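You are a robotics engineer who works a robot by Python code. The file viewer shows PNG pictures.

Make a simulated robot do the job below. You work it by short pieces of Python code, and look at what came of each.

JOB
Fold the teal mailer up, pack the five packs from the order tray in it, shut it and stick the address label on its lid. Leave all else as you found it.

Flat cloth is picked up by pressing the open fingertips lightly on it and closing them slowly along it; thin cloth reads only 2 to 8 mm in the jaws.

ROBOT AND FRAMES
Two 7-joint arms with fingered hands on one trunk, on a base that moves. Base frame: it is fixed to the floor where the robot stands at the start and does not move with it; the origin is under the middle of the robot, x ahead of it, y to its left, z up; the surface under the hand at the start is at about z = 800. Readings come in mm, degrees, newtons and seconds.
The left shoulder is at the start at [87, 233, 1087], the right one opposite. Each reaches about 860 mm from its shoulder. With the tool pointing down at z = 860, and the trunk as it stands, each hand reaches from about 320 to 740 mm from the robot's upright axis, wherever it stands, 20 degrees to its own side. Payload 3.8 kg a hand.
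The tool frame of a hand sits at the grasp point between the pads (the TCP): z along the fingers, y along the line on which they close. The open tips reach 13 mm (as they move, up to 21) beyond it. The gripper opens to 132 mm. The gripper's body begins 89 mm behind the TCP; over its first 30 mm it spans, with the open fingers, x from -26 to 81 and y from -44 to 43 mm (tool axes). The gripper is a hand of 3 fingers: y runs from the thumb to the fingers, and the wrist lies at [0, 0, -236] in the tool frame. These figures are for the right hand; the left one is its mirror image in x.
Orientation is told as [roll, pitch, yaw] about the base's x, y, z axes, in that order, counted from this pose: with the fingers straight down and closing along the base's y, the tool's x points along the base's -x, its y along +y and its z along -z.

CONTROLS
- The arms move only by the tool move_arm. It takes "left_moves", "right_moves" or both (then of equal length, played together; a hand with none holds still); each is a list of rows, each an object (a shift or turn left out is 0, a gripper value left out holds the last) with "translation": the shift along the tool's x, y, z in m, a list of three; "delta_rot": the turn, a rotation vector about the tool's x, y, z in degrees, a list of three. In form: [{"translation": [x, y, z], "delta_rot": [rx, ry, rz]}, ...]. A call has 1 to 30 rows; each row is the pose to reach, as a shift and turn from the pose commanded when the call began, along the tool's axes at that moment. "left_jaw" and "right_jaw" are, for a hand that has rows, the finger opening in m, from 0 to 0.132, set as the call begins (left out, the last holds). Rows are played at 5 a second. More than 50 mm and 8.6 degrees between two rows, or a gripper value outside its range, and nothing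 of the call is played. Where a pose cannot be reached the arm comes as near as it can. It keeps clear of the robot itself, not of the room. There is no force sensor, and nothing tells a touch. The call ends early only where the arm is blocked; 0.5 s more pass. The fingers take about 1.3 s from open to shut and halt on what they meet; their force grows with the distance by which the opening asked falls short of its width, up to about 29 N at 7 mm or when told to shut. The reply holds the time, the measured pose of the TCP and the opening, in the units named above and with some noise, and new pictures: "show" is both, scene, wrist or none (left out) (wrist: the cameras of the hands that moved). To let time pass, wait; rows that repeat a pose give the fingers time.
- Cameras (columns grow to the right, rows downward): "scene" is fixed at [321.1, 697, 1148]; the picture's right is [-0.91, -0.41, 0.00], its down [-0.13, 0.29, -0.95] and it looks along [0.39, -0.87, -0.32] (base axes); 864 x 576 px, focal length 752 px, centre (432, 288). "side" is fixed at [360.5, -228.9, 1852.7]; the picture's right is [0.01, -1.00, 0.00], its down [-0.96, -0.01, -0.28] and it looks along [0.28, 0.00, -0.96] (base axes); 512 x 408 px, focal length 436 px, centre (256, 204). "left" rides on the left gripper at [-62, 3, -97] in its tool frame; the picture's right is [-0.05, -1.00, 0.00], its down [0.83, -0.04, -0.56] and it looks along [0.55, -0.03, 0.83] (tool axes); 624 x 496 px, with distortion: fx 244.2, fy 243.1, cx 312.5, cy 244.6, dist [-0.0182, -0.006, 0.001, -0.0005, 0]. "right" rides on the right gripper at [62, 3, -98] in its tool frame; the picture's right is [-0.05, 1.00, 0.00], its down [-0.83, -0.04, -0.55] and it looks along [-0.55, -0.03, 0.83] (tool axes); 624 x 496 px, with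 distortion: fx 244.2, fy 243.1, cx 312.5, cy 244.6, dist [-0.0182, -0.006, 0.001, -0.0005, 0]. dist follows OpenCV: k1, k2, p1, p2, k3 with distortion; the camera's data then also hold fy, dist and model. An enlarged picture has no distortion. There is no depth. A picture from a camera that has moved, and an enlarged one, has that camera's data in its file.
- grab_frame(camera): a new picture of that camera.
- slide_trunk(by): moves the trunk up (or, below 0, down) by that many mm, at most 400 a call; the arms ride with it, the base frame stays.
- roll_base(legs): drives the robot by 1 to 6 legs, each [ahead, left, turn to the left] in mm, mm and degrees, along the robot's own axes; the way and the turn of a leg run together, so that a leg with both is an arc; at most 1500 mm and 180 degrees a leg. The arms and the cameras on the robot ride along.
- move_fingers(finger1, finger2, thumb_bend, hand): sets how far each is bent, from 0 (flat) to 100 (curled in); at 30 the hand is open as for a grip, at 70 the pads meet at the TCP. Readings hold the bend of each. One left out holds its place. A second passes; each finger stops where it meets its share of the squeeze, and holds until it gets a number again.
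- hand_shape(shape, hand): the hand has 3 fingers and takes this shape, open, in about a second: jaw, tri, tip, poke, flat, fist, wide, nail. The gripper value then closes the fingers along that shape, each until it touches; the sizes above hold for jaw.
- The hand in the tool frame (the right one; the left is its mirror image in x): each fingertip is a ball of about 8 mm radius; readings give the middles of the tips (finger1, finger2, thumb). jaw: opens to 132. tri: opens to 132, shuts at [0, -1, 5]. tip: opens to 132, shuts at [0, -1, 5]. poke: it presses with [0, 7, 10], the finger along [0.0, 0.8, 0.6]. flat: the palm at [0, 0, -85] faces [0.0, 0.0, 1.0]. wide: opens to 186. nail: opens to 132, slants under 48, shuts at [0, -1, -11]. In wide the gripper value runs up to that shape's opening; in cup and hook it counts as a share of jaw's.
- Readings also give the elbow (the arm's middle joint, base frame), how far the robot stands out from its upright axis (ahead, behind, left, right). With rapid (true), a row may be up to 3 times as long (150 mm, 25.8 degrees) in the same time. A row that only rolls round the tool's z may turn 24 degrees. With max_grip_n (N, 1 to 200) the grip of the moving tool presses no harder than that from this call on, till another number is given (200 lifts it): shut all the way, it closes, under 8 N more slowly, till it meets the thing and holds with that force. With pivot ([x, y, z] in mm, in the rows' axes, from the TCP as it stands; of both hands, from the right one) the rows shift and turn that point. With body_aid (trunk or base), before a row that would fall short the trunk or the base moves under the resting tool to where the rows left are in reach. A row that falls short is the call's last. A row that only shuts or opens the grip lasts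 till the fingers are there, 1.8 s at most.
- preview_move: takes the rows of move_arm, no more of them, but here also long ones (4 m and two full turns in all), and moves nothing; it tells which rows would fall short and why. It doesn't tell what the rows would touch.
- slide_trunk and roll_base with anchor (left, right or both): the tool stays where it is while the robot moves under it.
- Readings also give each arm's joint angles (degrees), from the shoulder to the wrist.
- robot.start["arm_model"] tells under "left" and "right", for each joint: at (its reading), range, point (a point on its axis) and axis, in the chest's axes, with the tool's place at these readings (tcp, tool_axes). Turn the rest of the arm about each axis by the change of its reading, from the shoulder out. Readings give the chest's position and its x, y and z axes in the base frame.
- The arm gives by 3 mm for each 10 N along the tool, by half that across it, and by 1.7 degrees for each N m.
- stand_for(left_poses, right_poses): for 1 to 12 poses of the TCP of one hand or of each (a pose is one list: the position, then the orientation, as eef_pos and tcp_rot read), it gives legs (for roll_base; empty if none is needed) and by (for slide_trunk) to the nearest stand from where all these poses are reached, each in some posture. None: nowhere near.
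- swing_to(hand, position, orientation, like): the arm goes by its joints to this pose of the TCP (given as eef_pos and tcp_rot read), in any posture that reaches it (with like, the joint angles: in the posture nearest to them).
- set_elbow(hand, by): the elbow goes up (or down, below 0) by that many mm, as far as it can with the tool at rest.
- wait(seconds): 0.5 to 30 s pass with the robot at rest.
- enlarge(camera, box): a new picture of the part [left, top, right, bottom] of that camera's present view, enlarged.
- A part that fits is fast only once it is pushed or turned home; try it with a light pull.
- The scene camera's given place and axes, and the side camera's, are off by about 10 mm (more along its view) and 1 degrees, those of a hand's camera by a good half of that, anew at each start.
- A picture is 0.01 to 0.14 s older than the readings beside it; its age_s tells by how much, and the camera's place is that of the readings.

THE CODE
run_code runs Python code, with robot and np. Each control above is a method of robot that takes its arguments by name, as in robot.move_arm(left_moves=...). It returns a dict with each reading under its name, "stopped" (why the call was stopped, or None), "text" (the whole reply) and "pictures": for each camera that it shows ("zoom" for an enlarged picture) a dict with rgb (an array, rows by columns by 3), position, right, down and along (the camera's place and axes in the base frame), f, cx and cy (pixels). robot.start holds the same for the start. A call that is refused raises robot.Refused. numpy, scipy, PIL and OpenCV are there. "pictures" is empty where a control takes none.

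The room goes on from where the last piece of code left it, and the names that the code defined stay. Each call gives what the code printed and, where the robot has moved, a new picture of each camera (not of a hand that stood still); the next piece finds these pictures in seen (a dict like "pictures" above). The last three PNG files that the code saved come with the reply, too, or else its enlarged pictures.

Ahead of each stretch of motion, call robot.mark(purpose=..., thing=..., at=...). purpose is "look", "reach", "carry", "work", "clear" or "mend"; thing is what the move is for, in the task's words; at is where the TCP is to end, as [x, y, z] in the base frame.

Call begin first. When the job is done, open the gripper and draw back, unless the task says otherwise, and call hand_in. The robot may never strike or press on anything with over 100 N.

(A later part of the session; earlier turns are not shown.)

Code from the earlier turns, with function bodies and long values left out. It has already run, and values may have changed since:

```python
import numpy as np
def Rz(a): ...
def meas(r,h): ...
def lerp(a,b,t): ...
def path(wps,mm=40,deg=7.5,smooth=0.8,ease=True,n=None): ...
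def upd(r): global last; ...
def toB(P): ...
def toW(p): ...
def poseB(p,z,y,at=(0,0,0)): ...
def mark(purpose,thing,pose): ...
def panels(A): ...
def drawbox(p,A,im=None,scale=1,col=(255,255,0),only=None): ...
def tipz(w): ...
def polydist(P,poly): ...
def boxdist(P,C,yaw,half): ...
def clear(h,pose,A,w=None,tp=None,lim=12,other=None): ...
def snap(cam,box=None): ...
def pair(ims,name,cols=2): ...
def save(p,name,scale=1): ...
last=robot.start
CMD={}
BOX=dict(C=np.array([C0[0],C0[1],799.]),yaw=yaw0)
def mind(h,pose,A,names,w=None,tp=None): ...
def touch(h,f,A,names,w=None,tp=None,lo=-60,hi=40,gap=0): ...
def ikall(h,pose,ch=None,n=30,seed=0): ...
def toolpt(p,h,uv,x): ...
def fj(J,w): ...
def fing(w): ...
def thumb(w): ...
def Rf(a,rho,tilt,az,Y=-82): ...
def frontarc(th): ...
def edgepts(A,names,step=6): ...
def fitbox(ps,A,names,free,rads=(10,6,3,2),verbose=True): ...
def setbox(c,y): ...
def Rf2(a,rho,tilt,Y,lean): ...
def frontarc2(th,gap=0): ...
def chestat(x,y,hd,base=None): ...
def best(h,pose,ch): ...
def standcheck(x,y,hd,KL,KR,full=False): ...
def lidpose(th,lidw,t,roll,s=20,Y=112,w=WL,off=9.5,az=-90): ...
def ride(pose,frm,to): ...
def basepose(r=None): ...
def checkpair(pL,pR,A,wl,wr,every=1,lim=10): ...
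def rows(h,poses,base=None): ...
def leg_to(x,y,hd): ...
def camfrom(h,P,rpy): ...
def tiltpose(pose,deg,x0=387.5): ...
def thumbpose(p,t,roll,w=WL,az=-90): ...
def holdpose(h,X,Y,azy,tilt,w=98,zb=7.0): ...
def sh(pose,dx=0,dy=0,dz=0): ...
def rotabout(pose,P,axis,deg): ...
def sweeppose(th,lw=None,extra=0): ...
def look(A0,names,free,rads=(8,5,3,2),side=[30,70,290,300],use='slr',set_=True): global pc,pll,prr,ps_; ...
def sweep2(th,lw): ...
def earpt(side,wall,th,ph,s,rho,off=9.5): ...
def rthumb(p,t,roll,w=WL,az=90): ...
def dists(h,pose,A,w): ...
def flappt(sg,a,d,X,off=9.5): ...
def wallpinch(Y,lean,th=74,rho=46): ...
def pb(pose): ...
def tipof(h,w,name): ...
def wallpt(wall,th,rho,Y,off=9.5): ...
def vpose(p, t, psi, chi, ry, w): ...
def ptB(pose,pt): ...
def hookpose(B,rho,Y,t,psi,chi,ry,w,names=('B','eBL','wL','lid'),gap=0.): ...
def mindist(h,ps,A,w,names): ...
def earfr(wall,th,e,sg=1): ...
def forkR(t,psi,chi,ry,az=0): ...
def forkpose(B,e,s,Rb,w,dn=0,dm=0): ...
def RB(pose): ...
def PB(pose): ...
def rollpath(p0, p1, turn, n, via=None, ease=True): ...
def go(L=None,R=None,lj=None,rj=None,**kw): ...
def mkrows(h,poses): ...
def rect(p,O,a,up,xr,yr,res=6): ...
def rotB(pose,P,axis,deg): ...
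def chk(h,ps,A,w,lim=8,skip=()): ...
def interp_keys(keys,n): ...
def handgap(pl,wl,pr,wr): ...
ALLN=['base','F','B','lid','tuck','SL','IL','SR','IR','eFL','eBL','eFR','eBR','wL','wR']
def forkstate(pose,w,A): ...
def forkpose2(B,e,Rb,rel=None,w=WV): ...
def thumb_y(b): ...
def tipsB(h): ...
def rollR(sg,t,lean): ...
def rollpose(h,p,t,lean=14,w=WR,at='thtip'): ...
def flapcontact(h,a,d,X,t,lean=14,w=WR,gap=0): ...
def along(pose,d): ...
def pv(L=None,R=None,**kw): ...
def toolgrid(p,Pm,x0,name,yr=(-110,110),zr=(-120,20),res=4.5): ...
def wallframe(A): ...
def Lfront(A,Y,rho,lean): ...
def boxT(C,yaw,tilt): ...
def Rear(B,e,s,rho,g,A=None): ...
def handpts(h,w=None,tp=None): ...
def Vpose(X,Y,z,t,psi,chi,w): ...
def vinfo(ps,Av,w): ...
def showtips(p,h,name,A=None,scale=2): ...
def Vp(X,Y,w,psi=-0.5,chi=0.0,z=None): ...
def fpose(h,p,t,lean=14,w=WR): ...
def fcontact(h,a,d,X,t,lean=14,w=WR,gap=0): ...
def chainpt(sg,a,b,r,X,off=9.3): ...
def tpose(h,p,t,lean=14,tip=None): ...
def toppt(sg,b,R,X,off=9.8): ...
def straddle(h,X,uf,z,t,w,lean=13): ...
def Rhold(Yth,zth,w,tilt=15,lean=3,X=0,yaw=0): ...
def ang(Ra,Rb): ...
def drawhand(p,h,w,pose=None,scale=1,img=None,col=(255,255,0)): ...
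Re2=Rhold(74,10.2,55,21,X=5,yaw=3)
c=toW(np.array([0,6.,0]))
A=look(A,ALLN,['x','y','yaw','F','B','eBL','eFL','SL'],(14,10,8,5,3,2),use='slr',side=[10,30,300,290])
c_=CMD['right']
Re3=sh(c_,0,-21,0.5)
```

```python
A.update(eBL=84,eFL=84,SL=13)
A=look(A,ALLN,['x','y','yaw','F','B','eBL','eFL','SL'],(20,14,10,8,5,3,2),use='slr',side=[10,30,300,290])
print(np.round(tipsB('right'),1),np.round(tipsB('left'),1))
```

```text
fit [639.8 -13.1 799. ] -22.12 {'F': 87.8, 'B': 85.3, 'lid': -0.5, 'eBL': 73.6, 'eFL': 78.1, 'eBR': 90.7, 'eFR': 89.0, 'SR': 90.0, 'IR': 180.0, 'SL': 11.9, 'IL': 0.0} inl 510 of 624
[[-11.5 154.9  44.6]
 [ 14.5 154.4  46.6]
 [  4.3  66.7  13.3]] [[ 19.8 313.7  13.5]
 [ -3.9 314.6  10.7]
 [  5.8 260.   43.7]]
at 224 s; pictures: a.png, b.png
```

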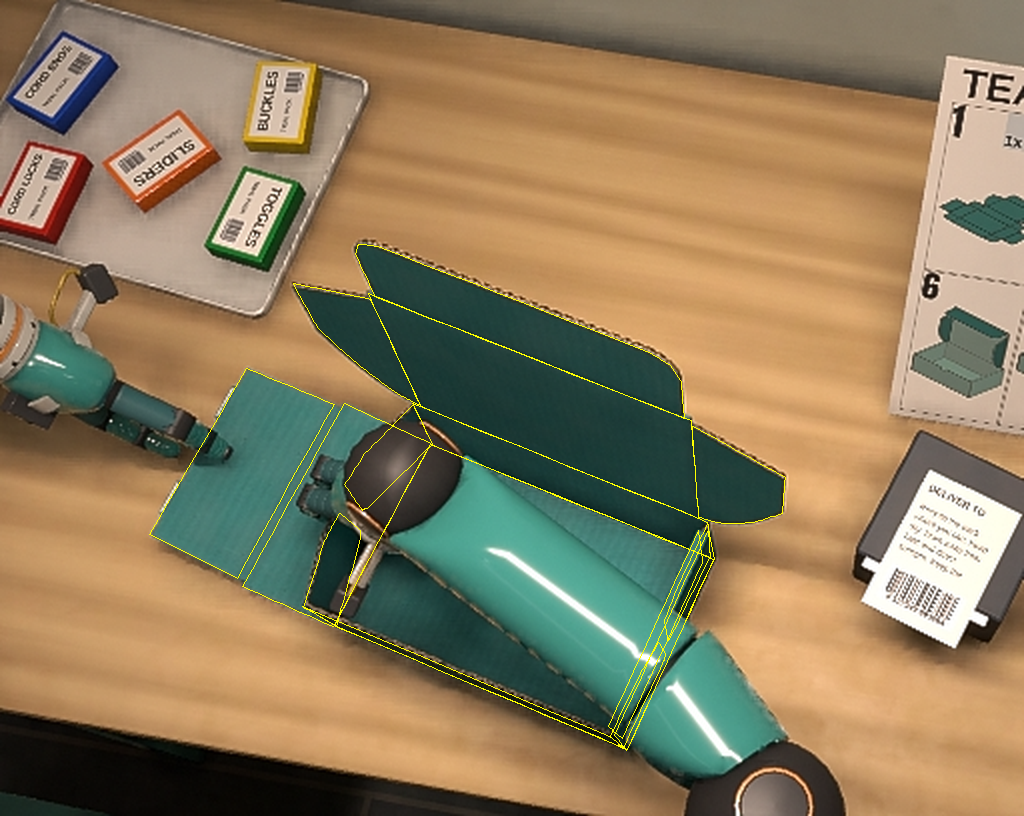

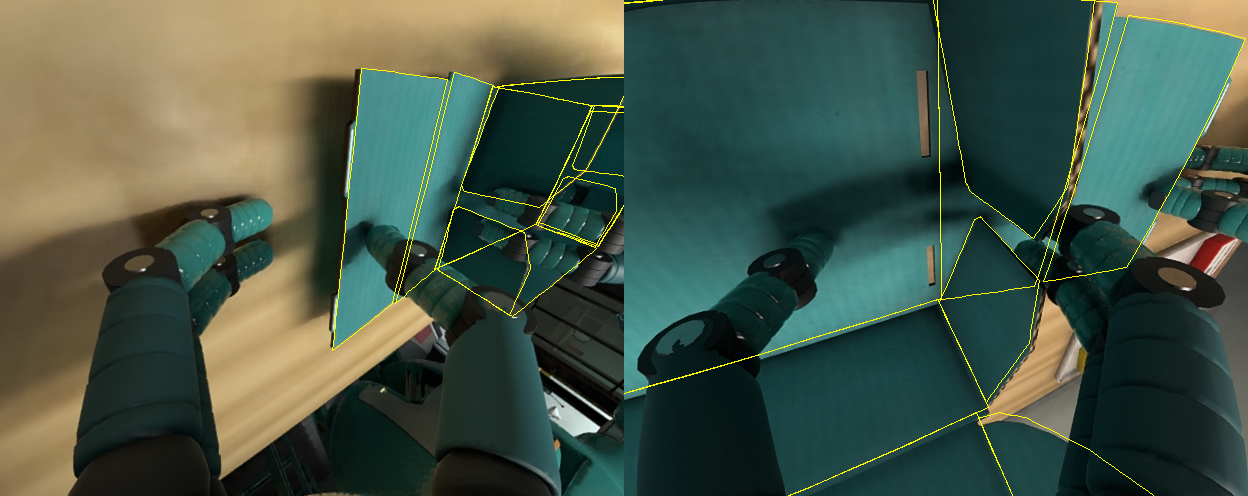

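```python
mark('work','left ears of the mailer (fold them in)',CMD['right'])
r_=robot.move_fingers(finger1=60.5,finger2=60.5,hand='right'); upd(r_)
print(last['right_fingertips'],last['right_bend'])
print(np.round(tipsB('right'),1))
```

```text
[[12.9, 25.2, 6.5], [-12.4, 25.0, 5.0], [0.1, -51.5, 3.8]] [59.0, 59.0, 46.0]
[[ -9.6 132.4  36. ]
 [ 15.6 132.2  38.7]
 [  5.8  59.8  12.7]]
at 225 s; pictures: scene, right, side
```

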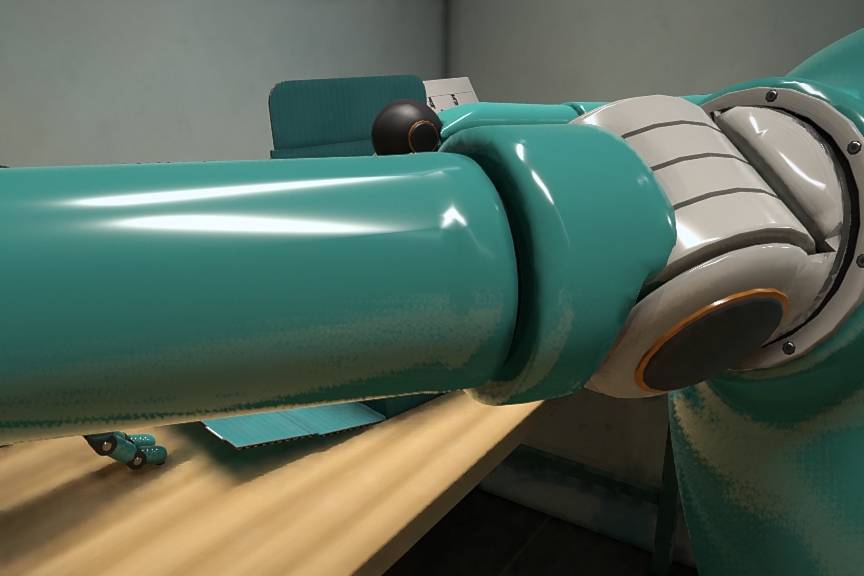

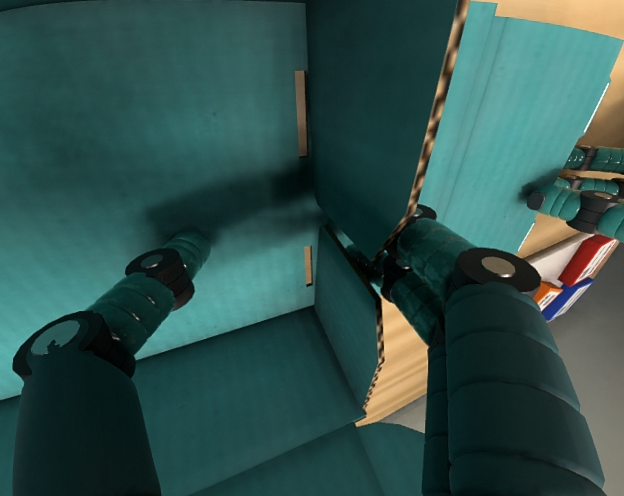

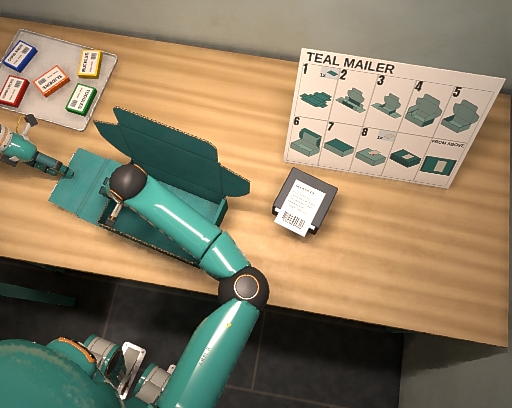

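```python
A.update(eBL=88,eFL=88,SL=13)
A=look(A,ALLN,['x','y','yaw','F','B','eBL','eFL','SL'],(14,10,8,5,3,2),use='slr',side=[10,30,300,290])
print(np.round(tipsB('right'),1),np.round(tipsB('left'),1))
```

```text
fit [639.9 -13.2 799. ] -22.12 {'F': 83.7, 'B': 85.4, 'lid': -0.5, 'eBL': 91.0, 'eFL': 94.7, 'eBR': 90.7, 'eFR': 89.0, 'SR': 90.0, 'IR': 180.0, 'SL': 11.9, 'IL': 0.0} inl 486 of 591
[[ -9.8 132.4  36. ]
 [ 15.4 132.2  38.7]
 [  5.6  59.8  12.7]] [[ 19.5 313.4  13.4]
 [ -4.1 314.2  10.6]
 [  5.5 259.7  43.6]]
at 225 s; pictures: a.png, b.png
```

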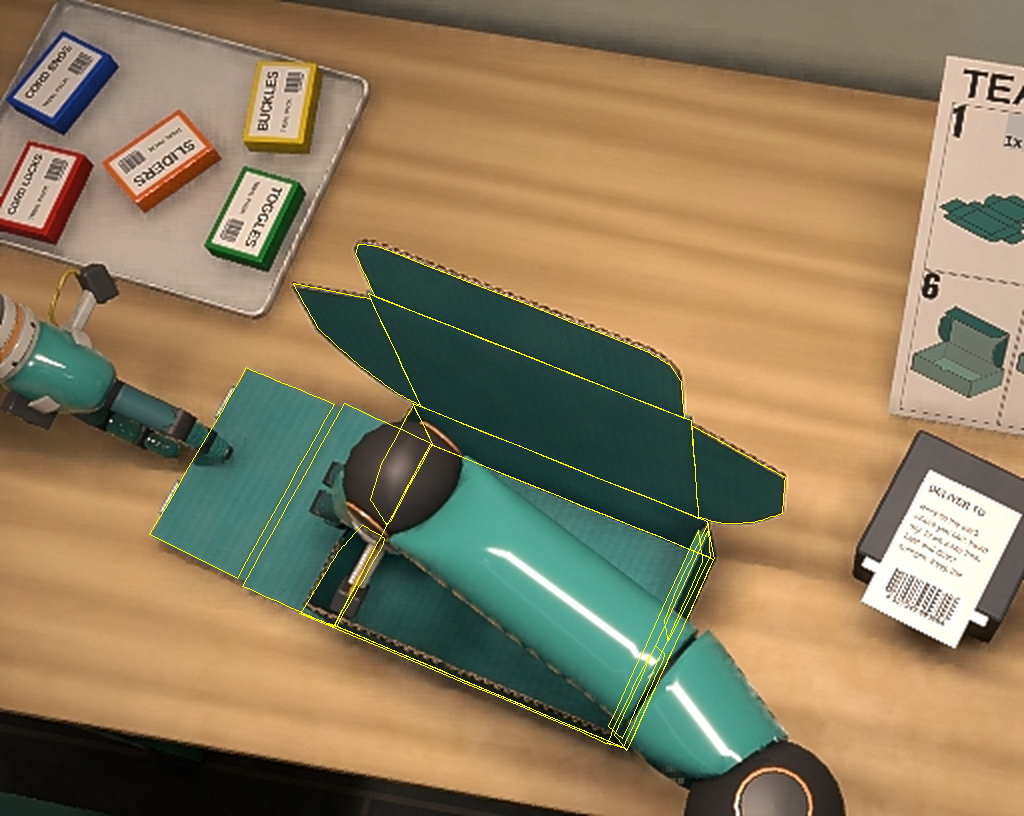

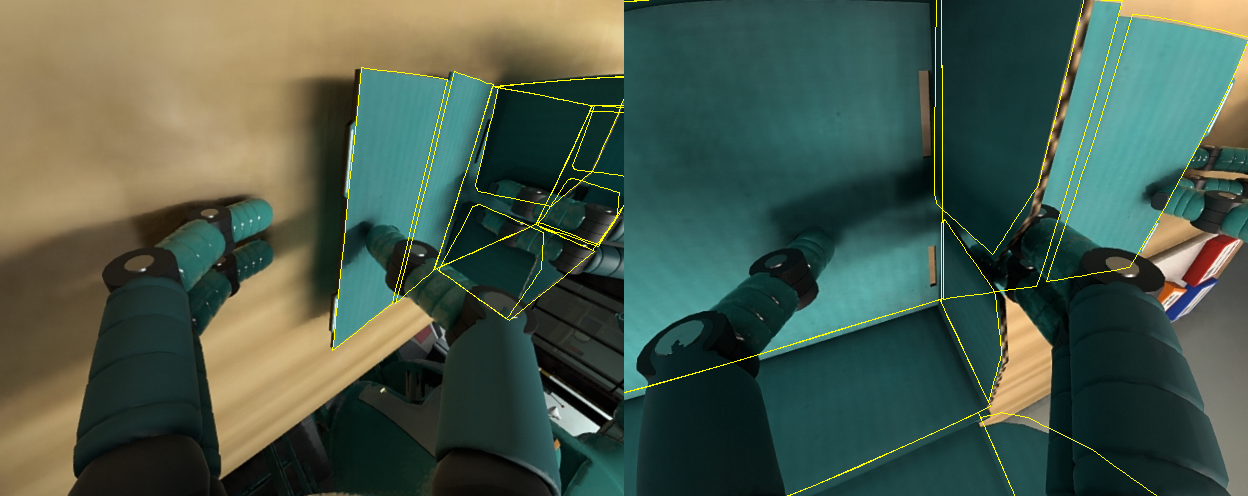

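```python
A.update(F=89,B=87.5,lid=-2.6,eFL=91)
P_,N_=handpts('right',None,np.array(last['right_fingertips']))
mR=meas(last,'right')
PBx=np.array([ptB(mR,q[:3]) for q in P_]); rad=P_[:,3]
for a in (45,50,55,60,65):
    n_=np.array([0,-np.sin(np.radians(a)),np.cos(np.radians(a))])
    d_=(PBx-np.array([0,126,1.5]))@n_-rad-1.5
    s_=(PBx-np.array([0,126,1.5]))@np.array([0,np.cos(np.radians(a)),np.sin(np.radians(a))])
    m=s_<165
    i=np.argmin(np.where(m,d_,1e9)); print(a,round(d_[i],1),N_[i],np.round(PBx[i]))
print(flappt(1,0,0,0,0),flappt(1,90,0,0,0),flappt(1,90,75,0,0))
def fc(a,d=146,t=34,lean=8,gap=0): return fcontact('left',a,d,0,t,lean,46,gap)[0]
for a,t in ((11.9,30),(20,32),(30,34),(40,36),(50,38),(55,38)):
    q=fc(a,146,t,6)
    print(a,np.round(ptB(q,tipof('left',46,'f1tip')),1),np.round(ptB(q,tipof('left',46,'thtip')),1),chk('left',[q],dict(A,SL=a),46,10),handgap(q,46,mR,60))
```

```text
45 100.3 palm [ -2.  85. 145.]
50 93.5 palm [ -2.  85. 145.]
55 85.8 palm [ -2.  85. 145.]
60 77.1 palm [ -2.  85. 145.]
65 67.7 palm [ -2.  85. 145.]
[  0.  126.    1.5] [  0.  126.    1.5] [  0.  126.   76.5]
11.9 [ 11.9 272.1  20.1] [ -0.1 218.3  51.3] {'IL': (0.0, 0), 'table': (7.1, 0)} 52.82562461218045
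20 [ 11.9 267.5  42.4] [ -0.1 214.8  75.4] {'IL': (0.0, 0)} 46.920018605777315
30 [ 11.9 258.2  66.8] [ -0.1 206.6 101.7] {'IL': (0.0, 0)} 43.20325389255095
40 [ 11.9 244.9  88.8] [ -0.1 194.6 125.5] {'IL': (0.0, 0)} 36.83835991552888
50 [ 11.9 227.9 108.2] [ -0.1 178.9 146.6] {'IL': (-0.0, 0)} 39.73211912643081
55 [ 11.9 218.4 116.6] [ -0.1 169.3 154.9] {'IL': (0.0, 0)} 41.44473545524963
at 225 s; pictures: none, as the robot has not moved
```

```python
P_,N_=handpts('right',35)
PBx=np.array([ptB(mR,q[:3]) for q in P_]); rad=P_[:,3]
print(np.round(PBx[0]))
for a in (45,50,55,60,65):
    n_=np.array([0,-np.sin(np.radians(a)),np.cos(np.radians(a))])
    d_=(PBx-np.array([0,126,1.5]))@n_-rad-1.5
    i=np.argmin(d_); print(a,round(d_[i],1),N_[i],np.round(PBx[i]))
L0=CMD['left']
q0=fc(11.9,146,30,6,gap=5)
Lpath=path([L0,sh(q0,0,14,0),q0],n=3)+[fc(a,146,t,6) for a,t in ((15,31),(21,32),(28,34),(35,35),(42,36),(48,37),(52,38),(53,38))]
print(chk('left',Lpath[:3],A,46,8)); print(pv(L=Lpath))
print([round(ang(a[1],b[1]),1) for a,b in zip([L0]+Lpath,Lpath)],[round(np.linalg.norm(a[0]-b[0])) for a,b in zip([L0]+Lpath,Lpath)])
```

```text
[ -9. 131.  37.]
45 9.1 f1nail [ -9. 137.  31.]
50 6.6 f1nail [ -9. 137.  31.]
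55 4.0 f1nail [ -9. 137.  31.]
60 1.4 f1nail [ -9. 137.  31.]
65 -1.3 f1nail [ -9. 137.  31.]
{'IL': (5.1, 2), 'table': (0.3, 0)}
every row is in reach
[0.8, 1.4, 0.7, 1.0, 1.0, 2.0, 1.0, 1.0, 1.0, 1.0, 0.0] [11, 20, 11, 15, 17, 19, 18, 18, 16, 10, 3]
at 225 s; pictures: scene, side
```

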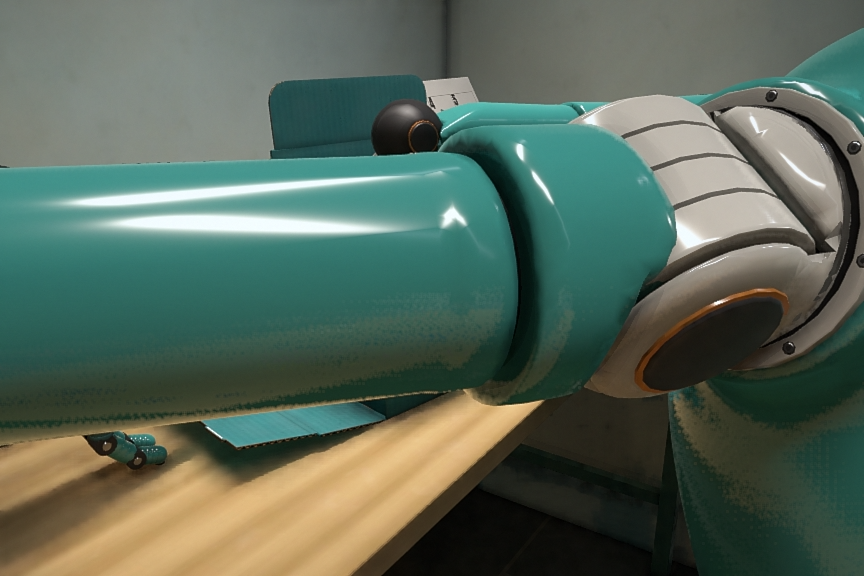

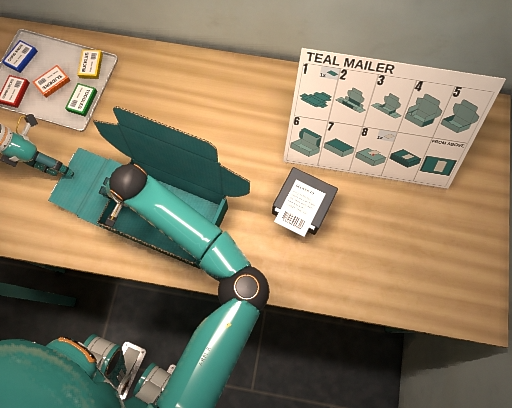

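```python
q0=fc(11.9,143,30,6,gap=4)
Lpath=path([L0,sh(q0,0,16,0),q0],n=3)+[fc(a,143,t,6) for a,t in ((15,31),(21,32),(28,34),(35,35),(42,36),(48,37),(52,38))]
mark('work','left side flap of the mailer (raise it)',Lpath[-1])
go(L=Lpath)
print(np.round(tipsB('right'),1),np.round(tipsB('left'),1))
A.update(SL=52)
A=look(A,ALLN,['x','y','yaw','eBL','eFL','SL'],(10,8,5,3,2),use='slr',side=[10,30,300,290])
```

```text
[[ -9.7 132.2  36. ]
 [ 15.5 132.   38.6]
 [  5.7  59.6  12.6]] [[ 13.4 221.4 106.5]
 [-10.7 219.2 104.8]
 [  0.7 171.  145.6]]
fit [641.4 -15.1 799. ] -21.68 {'F': 89.0, 'B': 87.5, 'lid': -2.6, 'eBL': 89.8, 'eFL': 91.4, 'eBR': 90.7, 'eFR': 89.0, 'SR': 90.0, 'IR': 180.0, 'SL': 50.4, 'IL': 0.0} inl 458 of 612
at 228 s; pictures: scene, left, side, a.png, b.png
```

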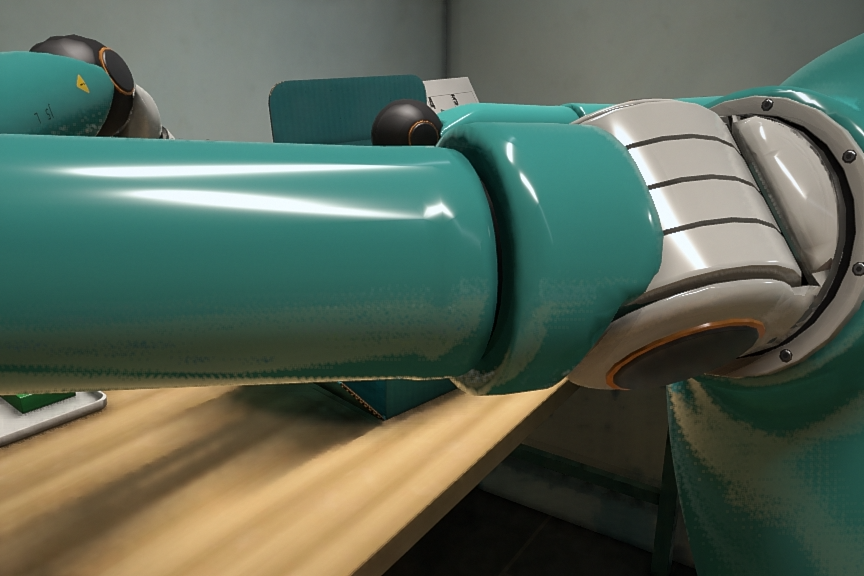

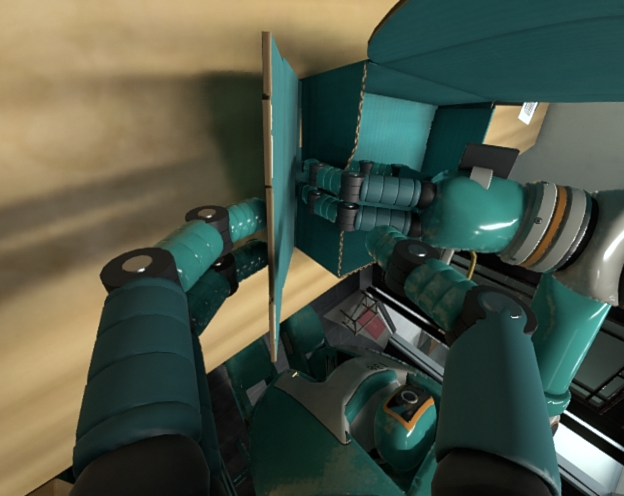

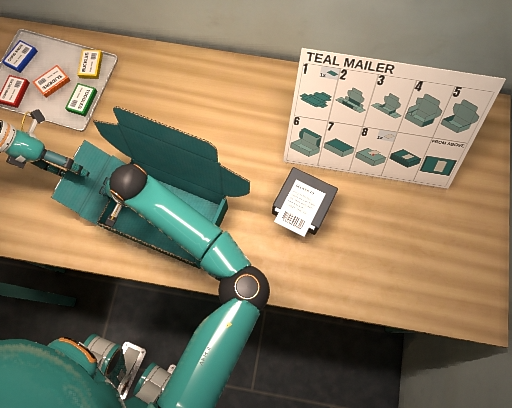

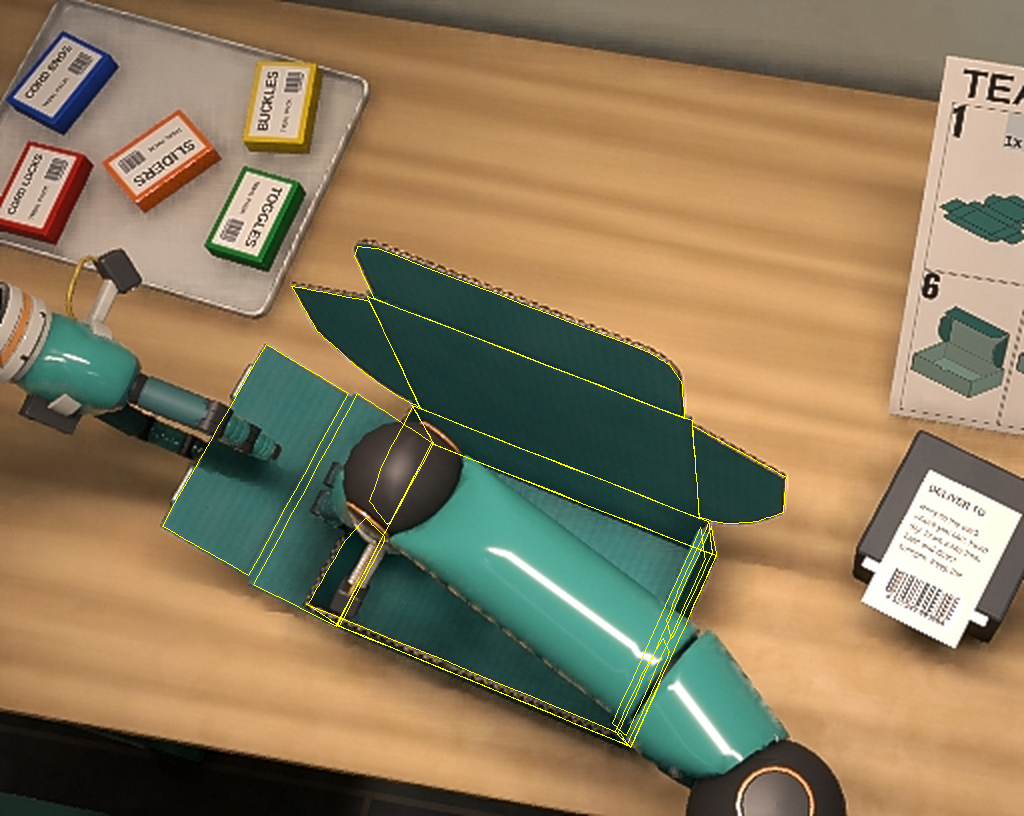

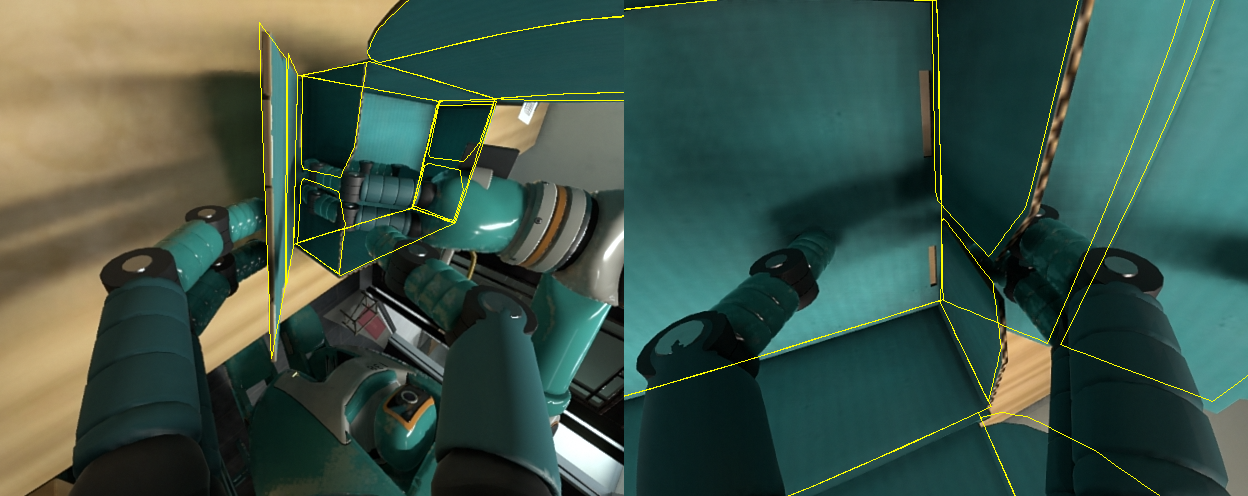

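```python
c_=CMD['right']; fmid=(tipof('right',35,'f1tip')+tipof('right',35,'f2tip'))/2
print(np.round(ptB(c_,fmid),1))
def Rf_(Y,z,tilt,X=3,yaw=3):
    t=np.radians(tilt); l=np.radians(3)
    zz=np.array([np.sin(l),np.sin(t)*np.cos(l),-np.cos(t)*np.cos(l)]); y=np.array([0,np.cos(t),np.sin(t)])
    return poseB(np.array([X,Y,z]),Rz(yaw)@zz,Rz(yaw)@y,at=fmid)
f0=ptB(c_,fmid)
Rout=[sh(c_,0,2,7),Rf_(f0[1]+6,47,22),Rf_(f0[1]+7,64,26),Rf_(f0[1]+3,81,30),Rf_(f0[1]-8,92,31)]
A2=dict(A,eBL=86,eFL=86)
mL=meas(last,'left')
for q in Rout: print(chk('right',[q],A2,35,8),chk('right',[q],A2,83,8,skip=('eBL','eFL','SL','IL')),round(handgap(mL,46,q,35)))
Rpress=poseB(np.array([0,-32,16.]),np.array([0.02,0.05,-1]),np.array([-1,0,0]))
print(chk('right',[Rpress],A2,10,25))
Rabove=poseB(np.array([0,-25,55.]),np.array([0.02,0.08,-1]),np.array([-1,0.15,0]))
s_,an_=rollpath(Rout[-1],Rabove,-1,7); print(an_)
for q in s_: print(pb(q),chk('right',[q],A2,40,15),chk('right',[q],A2,10,15))
print(pv(R=Rout+s_+[Rpress]))
```

```text
[  2.2 131.1  31.6]
{'base': (7.7, 0), 'eFL': (-4.6, 0), 'eBL': (-4.1, 0), 'SL': (5.5, 0)} {'base': (-0.5, 0), 'table': (2.5, 0)} 40
{'eFL': (-1.0, 0), 'eBL': (0.1, 0), 'SL': (8.0, 0)} {'base': (6.6, 0)} 32
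{'eFL': (0.3, 0), 'eBL': (1.1, 0)} {} 21
{'eBL': (6.8, 0)} {} 22
{} {} 33
{'base': (-3.4, 0), 'F': (24.2, 0), 'B': (24.3, 0), 'table': (-0.6, 0)}
-79.53581011594497
P[ 3.6 86.6 80.5] x[-0.98 -0.15 -0.11] y[-0.19  0.87  0.46] z[ 0.03  0.47 -0.88] {} {}
P[ 3.  68.8 76.4] x[-0.93 -0.33 -0.18] y[-0.37  0.85  0.38] z[ 0.02  0.42 -0.91] {} {}
P[ 2.3 48.1 71.7] x[-0.82 -0.53 -0.22] y[-0.58  0.77  0.27] z[ 0.02  0.34 -0.94] {} {}
P[ 1.6 26.4 66.7] x[-0.66 -0.72 -0.22] y[-0.75  0.64  0.16] z[ 0.02  0.27 -0.96] {} {}
P[ 1.   5.7 62. ] x[-0.47 -0.86 -0.18] y[-0.88  0.46  0.07] z[ 0.02  0.19 -0.98] {} {}
P[  0.4 -12.1  57.9] x[-0.29 -0.95 -0.13] y[-0.96  0.29  0.02] z[ 0.02  0.13 -0.99] {} {}
P[  0. -25.  55.] x[-0.15 -0.99 -0.08] y[-0.99  0.15 -0.01] z[ 0.02  0.08 -1.  ] {} {}
every row is in reach
at 228 s; pictures: scene, side
```

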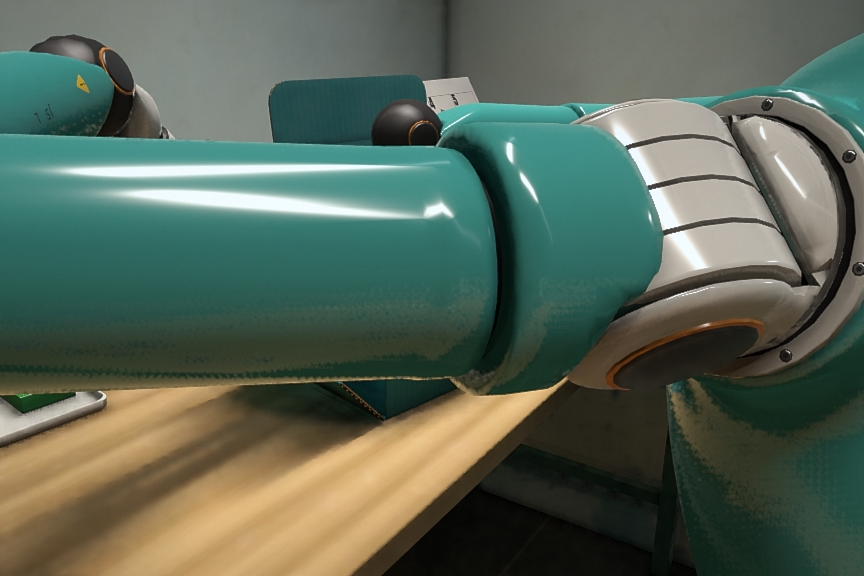

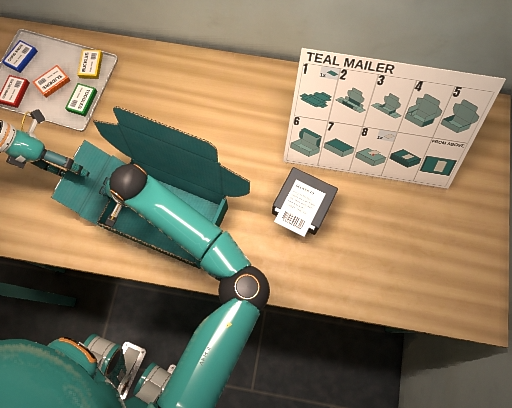

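```python
Rpress=poseB(np.array([0,-32,14.5]),np.array([0.02,0.05,-1]),np.array([-1,0,0]))
mark('clear','left ears of the mailer',Rout[-1])
go(R=Rout)
mark('reach','floor of the mailer (hold it down)',Rpress)
go(R=s_+[lerp(Rabove,Rpress,.5),lerp(Rabove,Rpress,.85),Rpress],rj=10,rapid=True)
print(np.round(tipsB('right'),1),np.round(tipsB('left'),1), pb(meas(last,'right')))
```

```text
[[-13.5 -40.2  12.9]
 [-13.8 -16.2  13. ]
 [ 13.5 -29.6  14.2]] [[ 11.7 222.9 106.1]
 [-12.4 221.7 103.8]
 [ -1.4 173.3 145.2]] P[ -1.3 -28.6  17.5] x[-0.   -1.   -0.05] y[-1.    0.   -0.02] z[ 0.02  0.05 -1.  ]
at 232 s; pictures: scene, right, side
```

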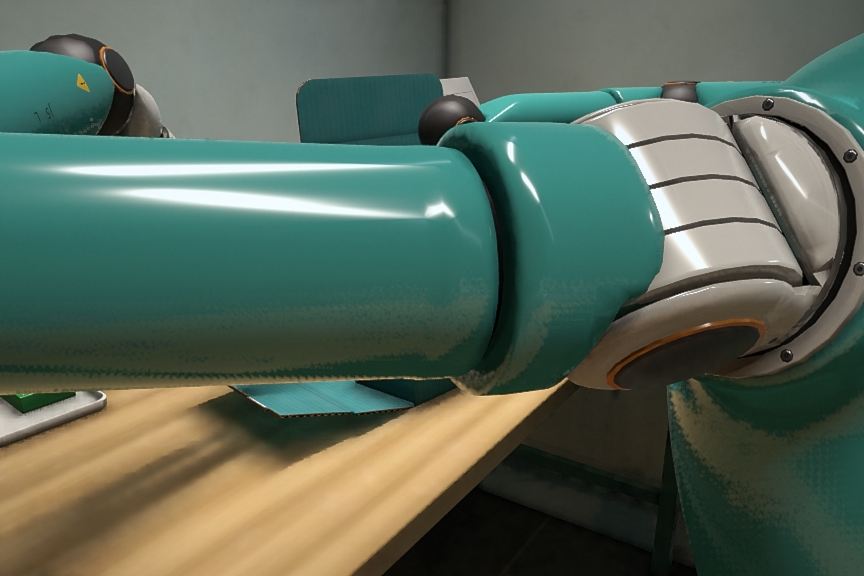

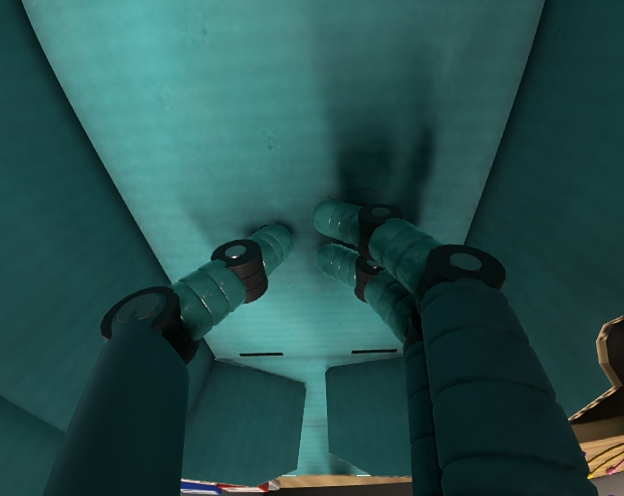

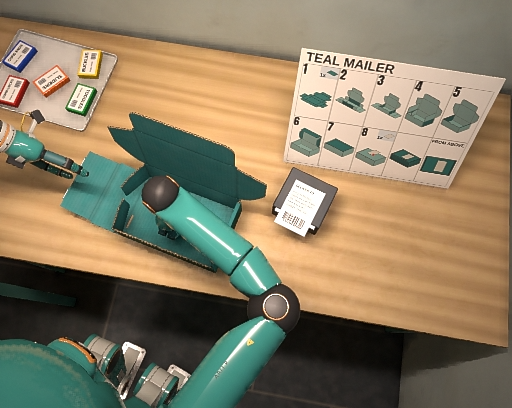

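```python
A.update(eBL=86,eFL=86)
A=look(A,ALLN,['x','y','yaw','F','B','eBL','eFL','SL'],(10,8,5,3,2),use='slr',side=[10,30,300,290])
print(np.round(tipsB('right'),1),np.round(tipsB('left'),1))
```

```text
fit [643.5  -7.7 799. ] -21.51 {'F': 88.5, 'B': 86.7, 'lid': -2.6, 'eBL': 104.6, 'eFL': 98.5, 'eBR': 90.7, 'eFR': 89.0, 'SR': 90.0, 'IR': 180.0, 'SL': 52.8, 'IL': 0.0} inl 243 of 325
[[-12.9 -47.8  12.9]
 [-13.1 -23.8  13. ]
 [ 14.1 -37.3  14.2]] [[ 13.1 215.3 106.1]
 [-11.  214.1 103.8]
 [ -0.2 165.6 145.2]]
at 232 s; pictures: a.png, b.png
```

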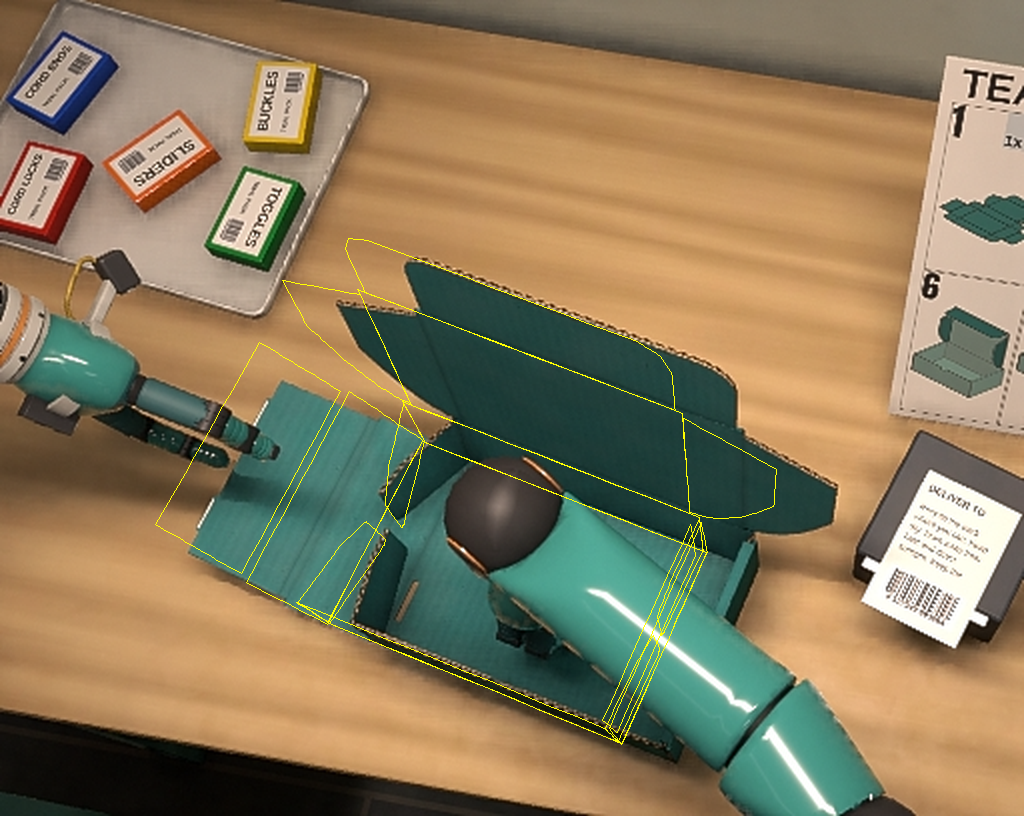

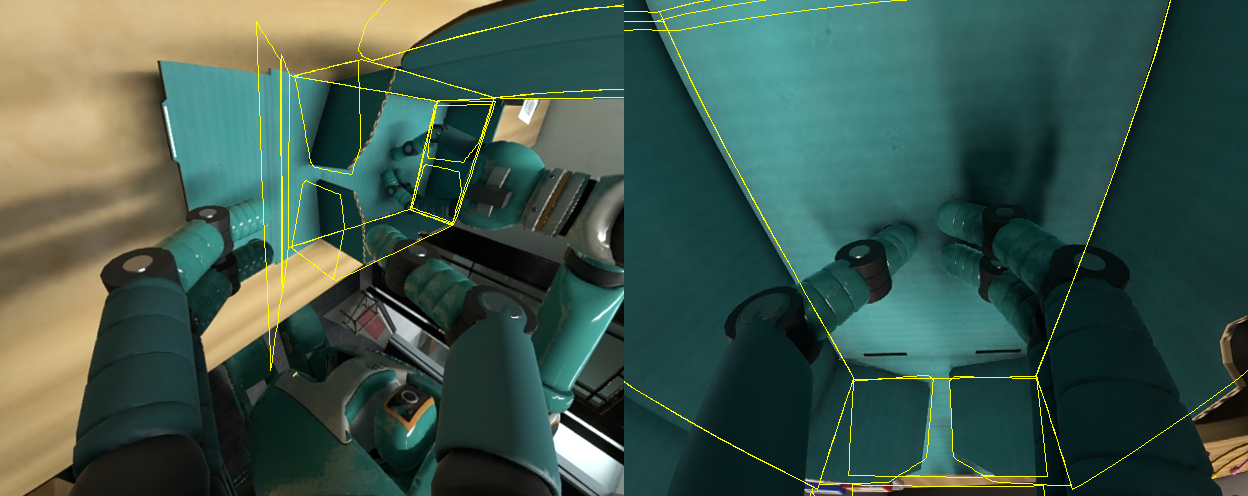

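```python
setbox(np.array([641.4,-15.1,799.]),-21.7); setbox(toW(np.array([0,-45.,0])),-21.7)
A.update(eBL=73,eFL=75,SL=19,F=89,B=87)
A=look(A,ALLN,['x','y','yaw','F','B','eBL','eFL','SL'],(14,10,8,5,3,2),use='slr',side=[10,30,300,290])
print(np.round(tipsB('right'),1),np.round(tipsB('left'),1))
```

```text
fit [629.3 -47.5 799. ] -20.91 {'F': 87.7, 'B': 86.8, 'lid': -2.6, 'eBL': 68.4, 'eFL': 82.0, 'eBR': 90.7, 'eFR': 89.0, 'SR': 90.0, 'IR': 180.0, 'SL': 18.5, 'IL': 0.0} inl 570 of 673
[[-14.3  -5.4  12.9]
 [-14.2  18.6  13. ]
 [ 12.8   4.9  14.2]] [[ 14.5 257.4 106.1]
 [ -9.6 256.5 103.8]
 [  0.7 207.9 145.2]]
at 232 s; pictures: a.png, b.png
```

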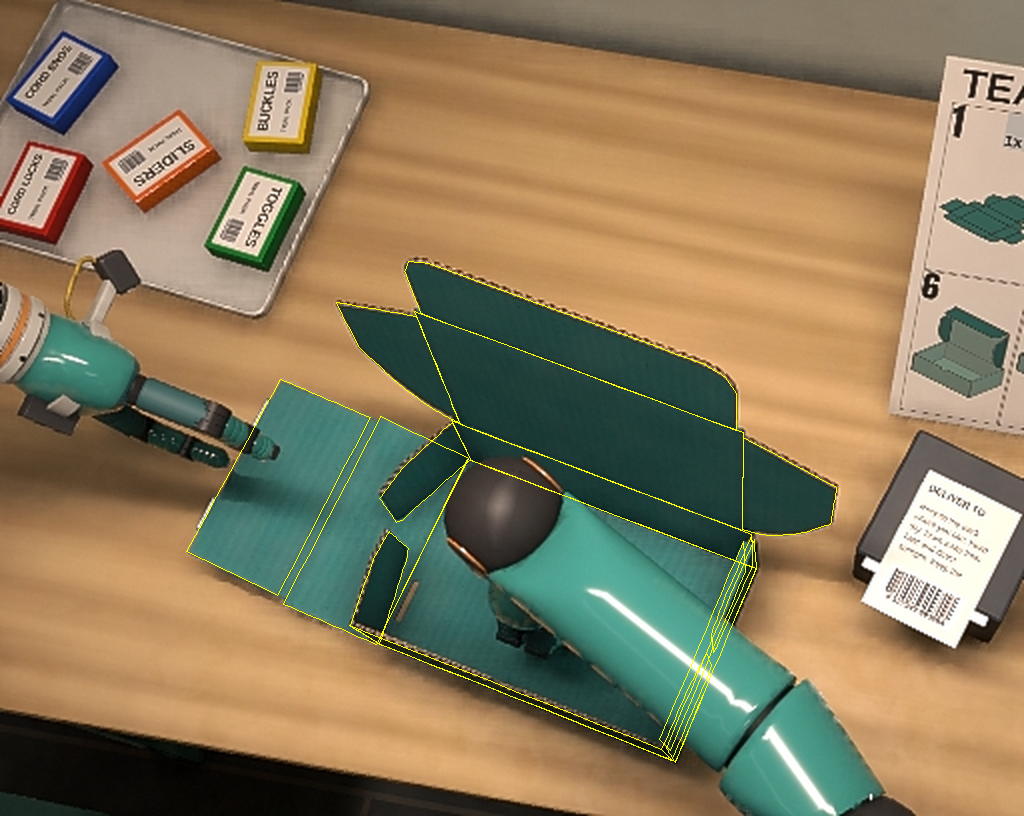

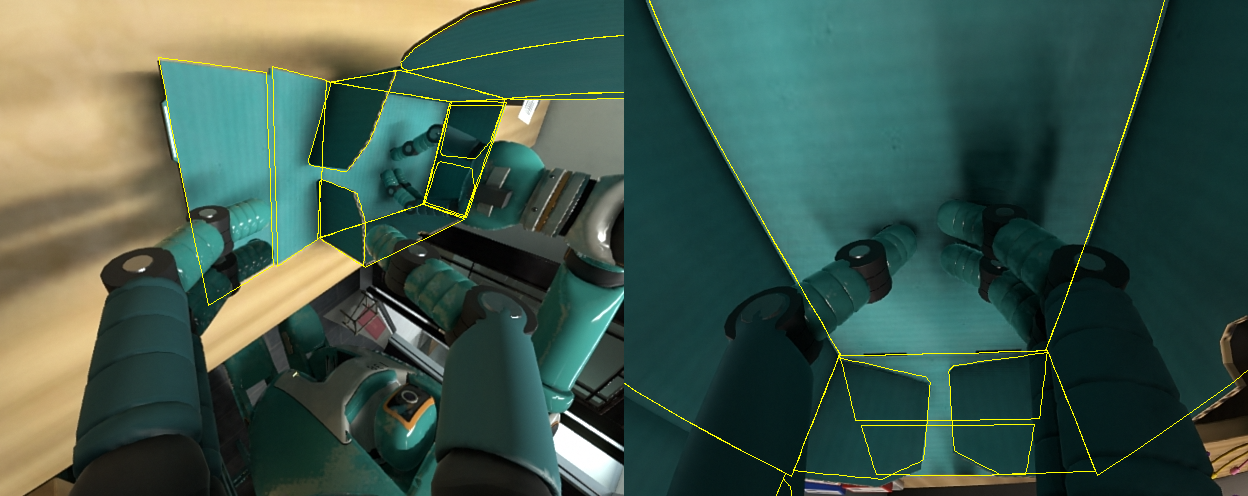

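```python
oldB=dict(C=BOX['C'].copy(),yaw=BOX['yaw'])
cR=CMD['right']; cL=CMD['left']
relP=toB(cR[0]); 
dy=-23.0-BOX['yaw']
setbox(np.array([655.,25.,799.]),-23.0)
Rd=(toW(relP), Rz(dy)@cR[1])
Rrows=path([cR,Rd],n=6)+[sh(Rd,0,1,7),sh(Rd,0,8,26)]
Lpre=fpose('left',np.array([0,305.,36]),32,6,46)
via=sh(Lpre,0,0,55)
Lrows=path([cL,via,Lpre],n=8)
print(pv(L=Lrows,R=Rrows), chk('left',Lrows[4:],A,46,15))
mark('mend','mailer (draw it back, away from the printer)',Rrows[-1])
go(L=Lrows,R=Rrows)
```

```text
every row is in reach {}
at 234 s; pictures: scene, right, left, side
```

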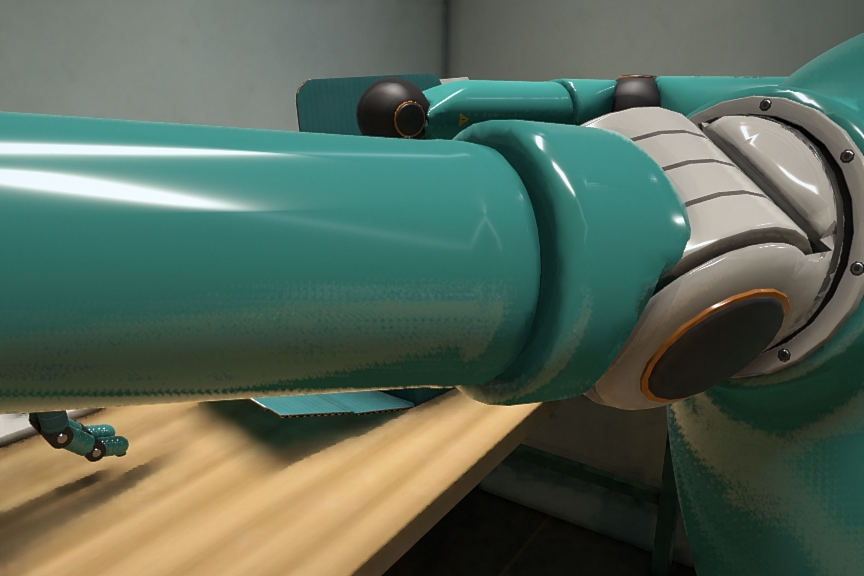

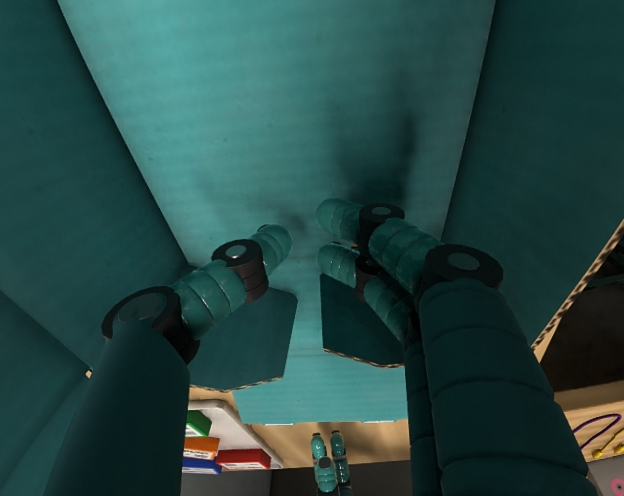

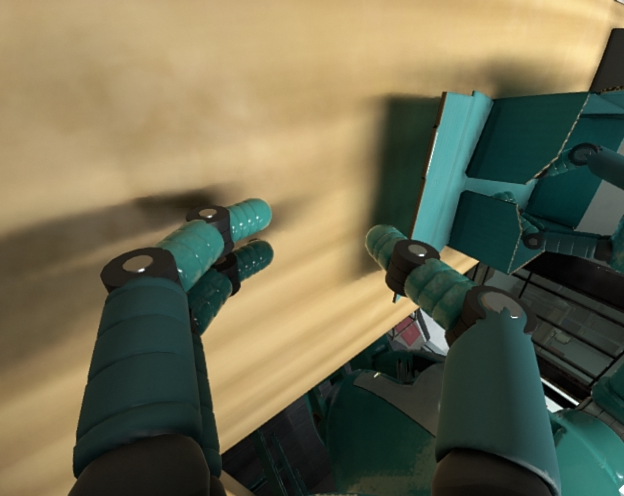

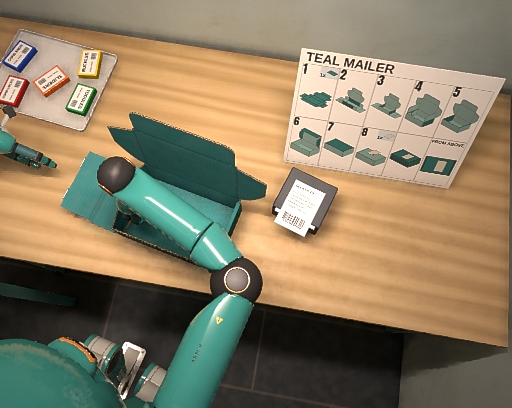

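```python
A=look(A,ALLN,['x','y','yaw','F','B','eBL','eFL','SL'],(14,10,8,5,3,2),use='slr',side=[10,30,300,290])
print(np.round(tipsB('right'),1),np.round(tipsB('left'),1))
```

```text
fit [660.4  28.1 799. ] -22.26 {'F': 82.8, 'B': 87.1, 'lid': -2.6, 'eBL': 79.9, 'eFL': 78.5, 'eBR': 90.7, 'eFR': 89.0, 'SR': 90.0, 'IR': 180.0, 'SL': 23.3, 'IL': 0.0} inl 232 of 298
[[-17.2  -3.   32.1]
 [-15.8  21.2  32.2]
 [ 11.    7.1  35.2]] [[ 13.3 300.8  35.4]
 [-10.8 299.9  32.9]
 [  0.  247.4  69.1]]
at 234 s; pictures: a.png, b.png
```

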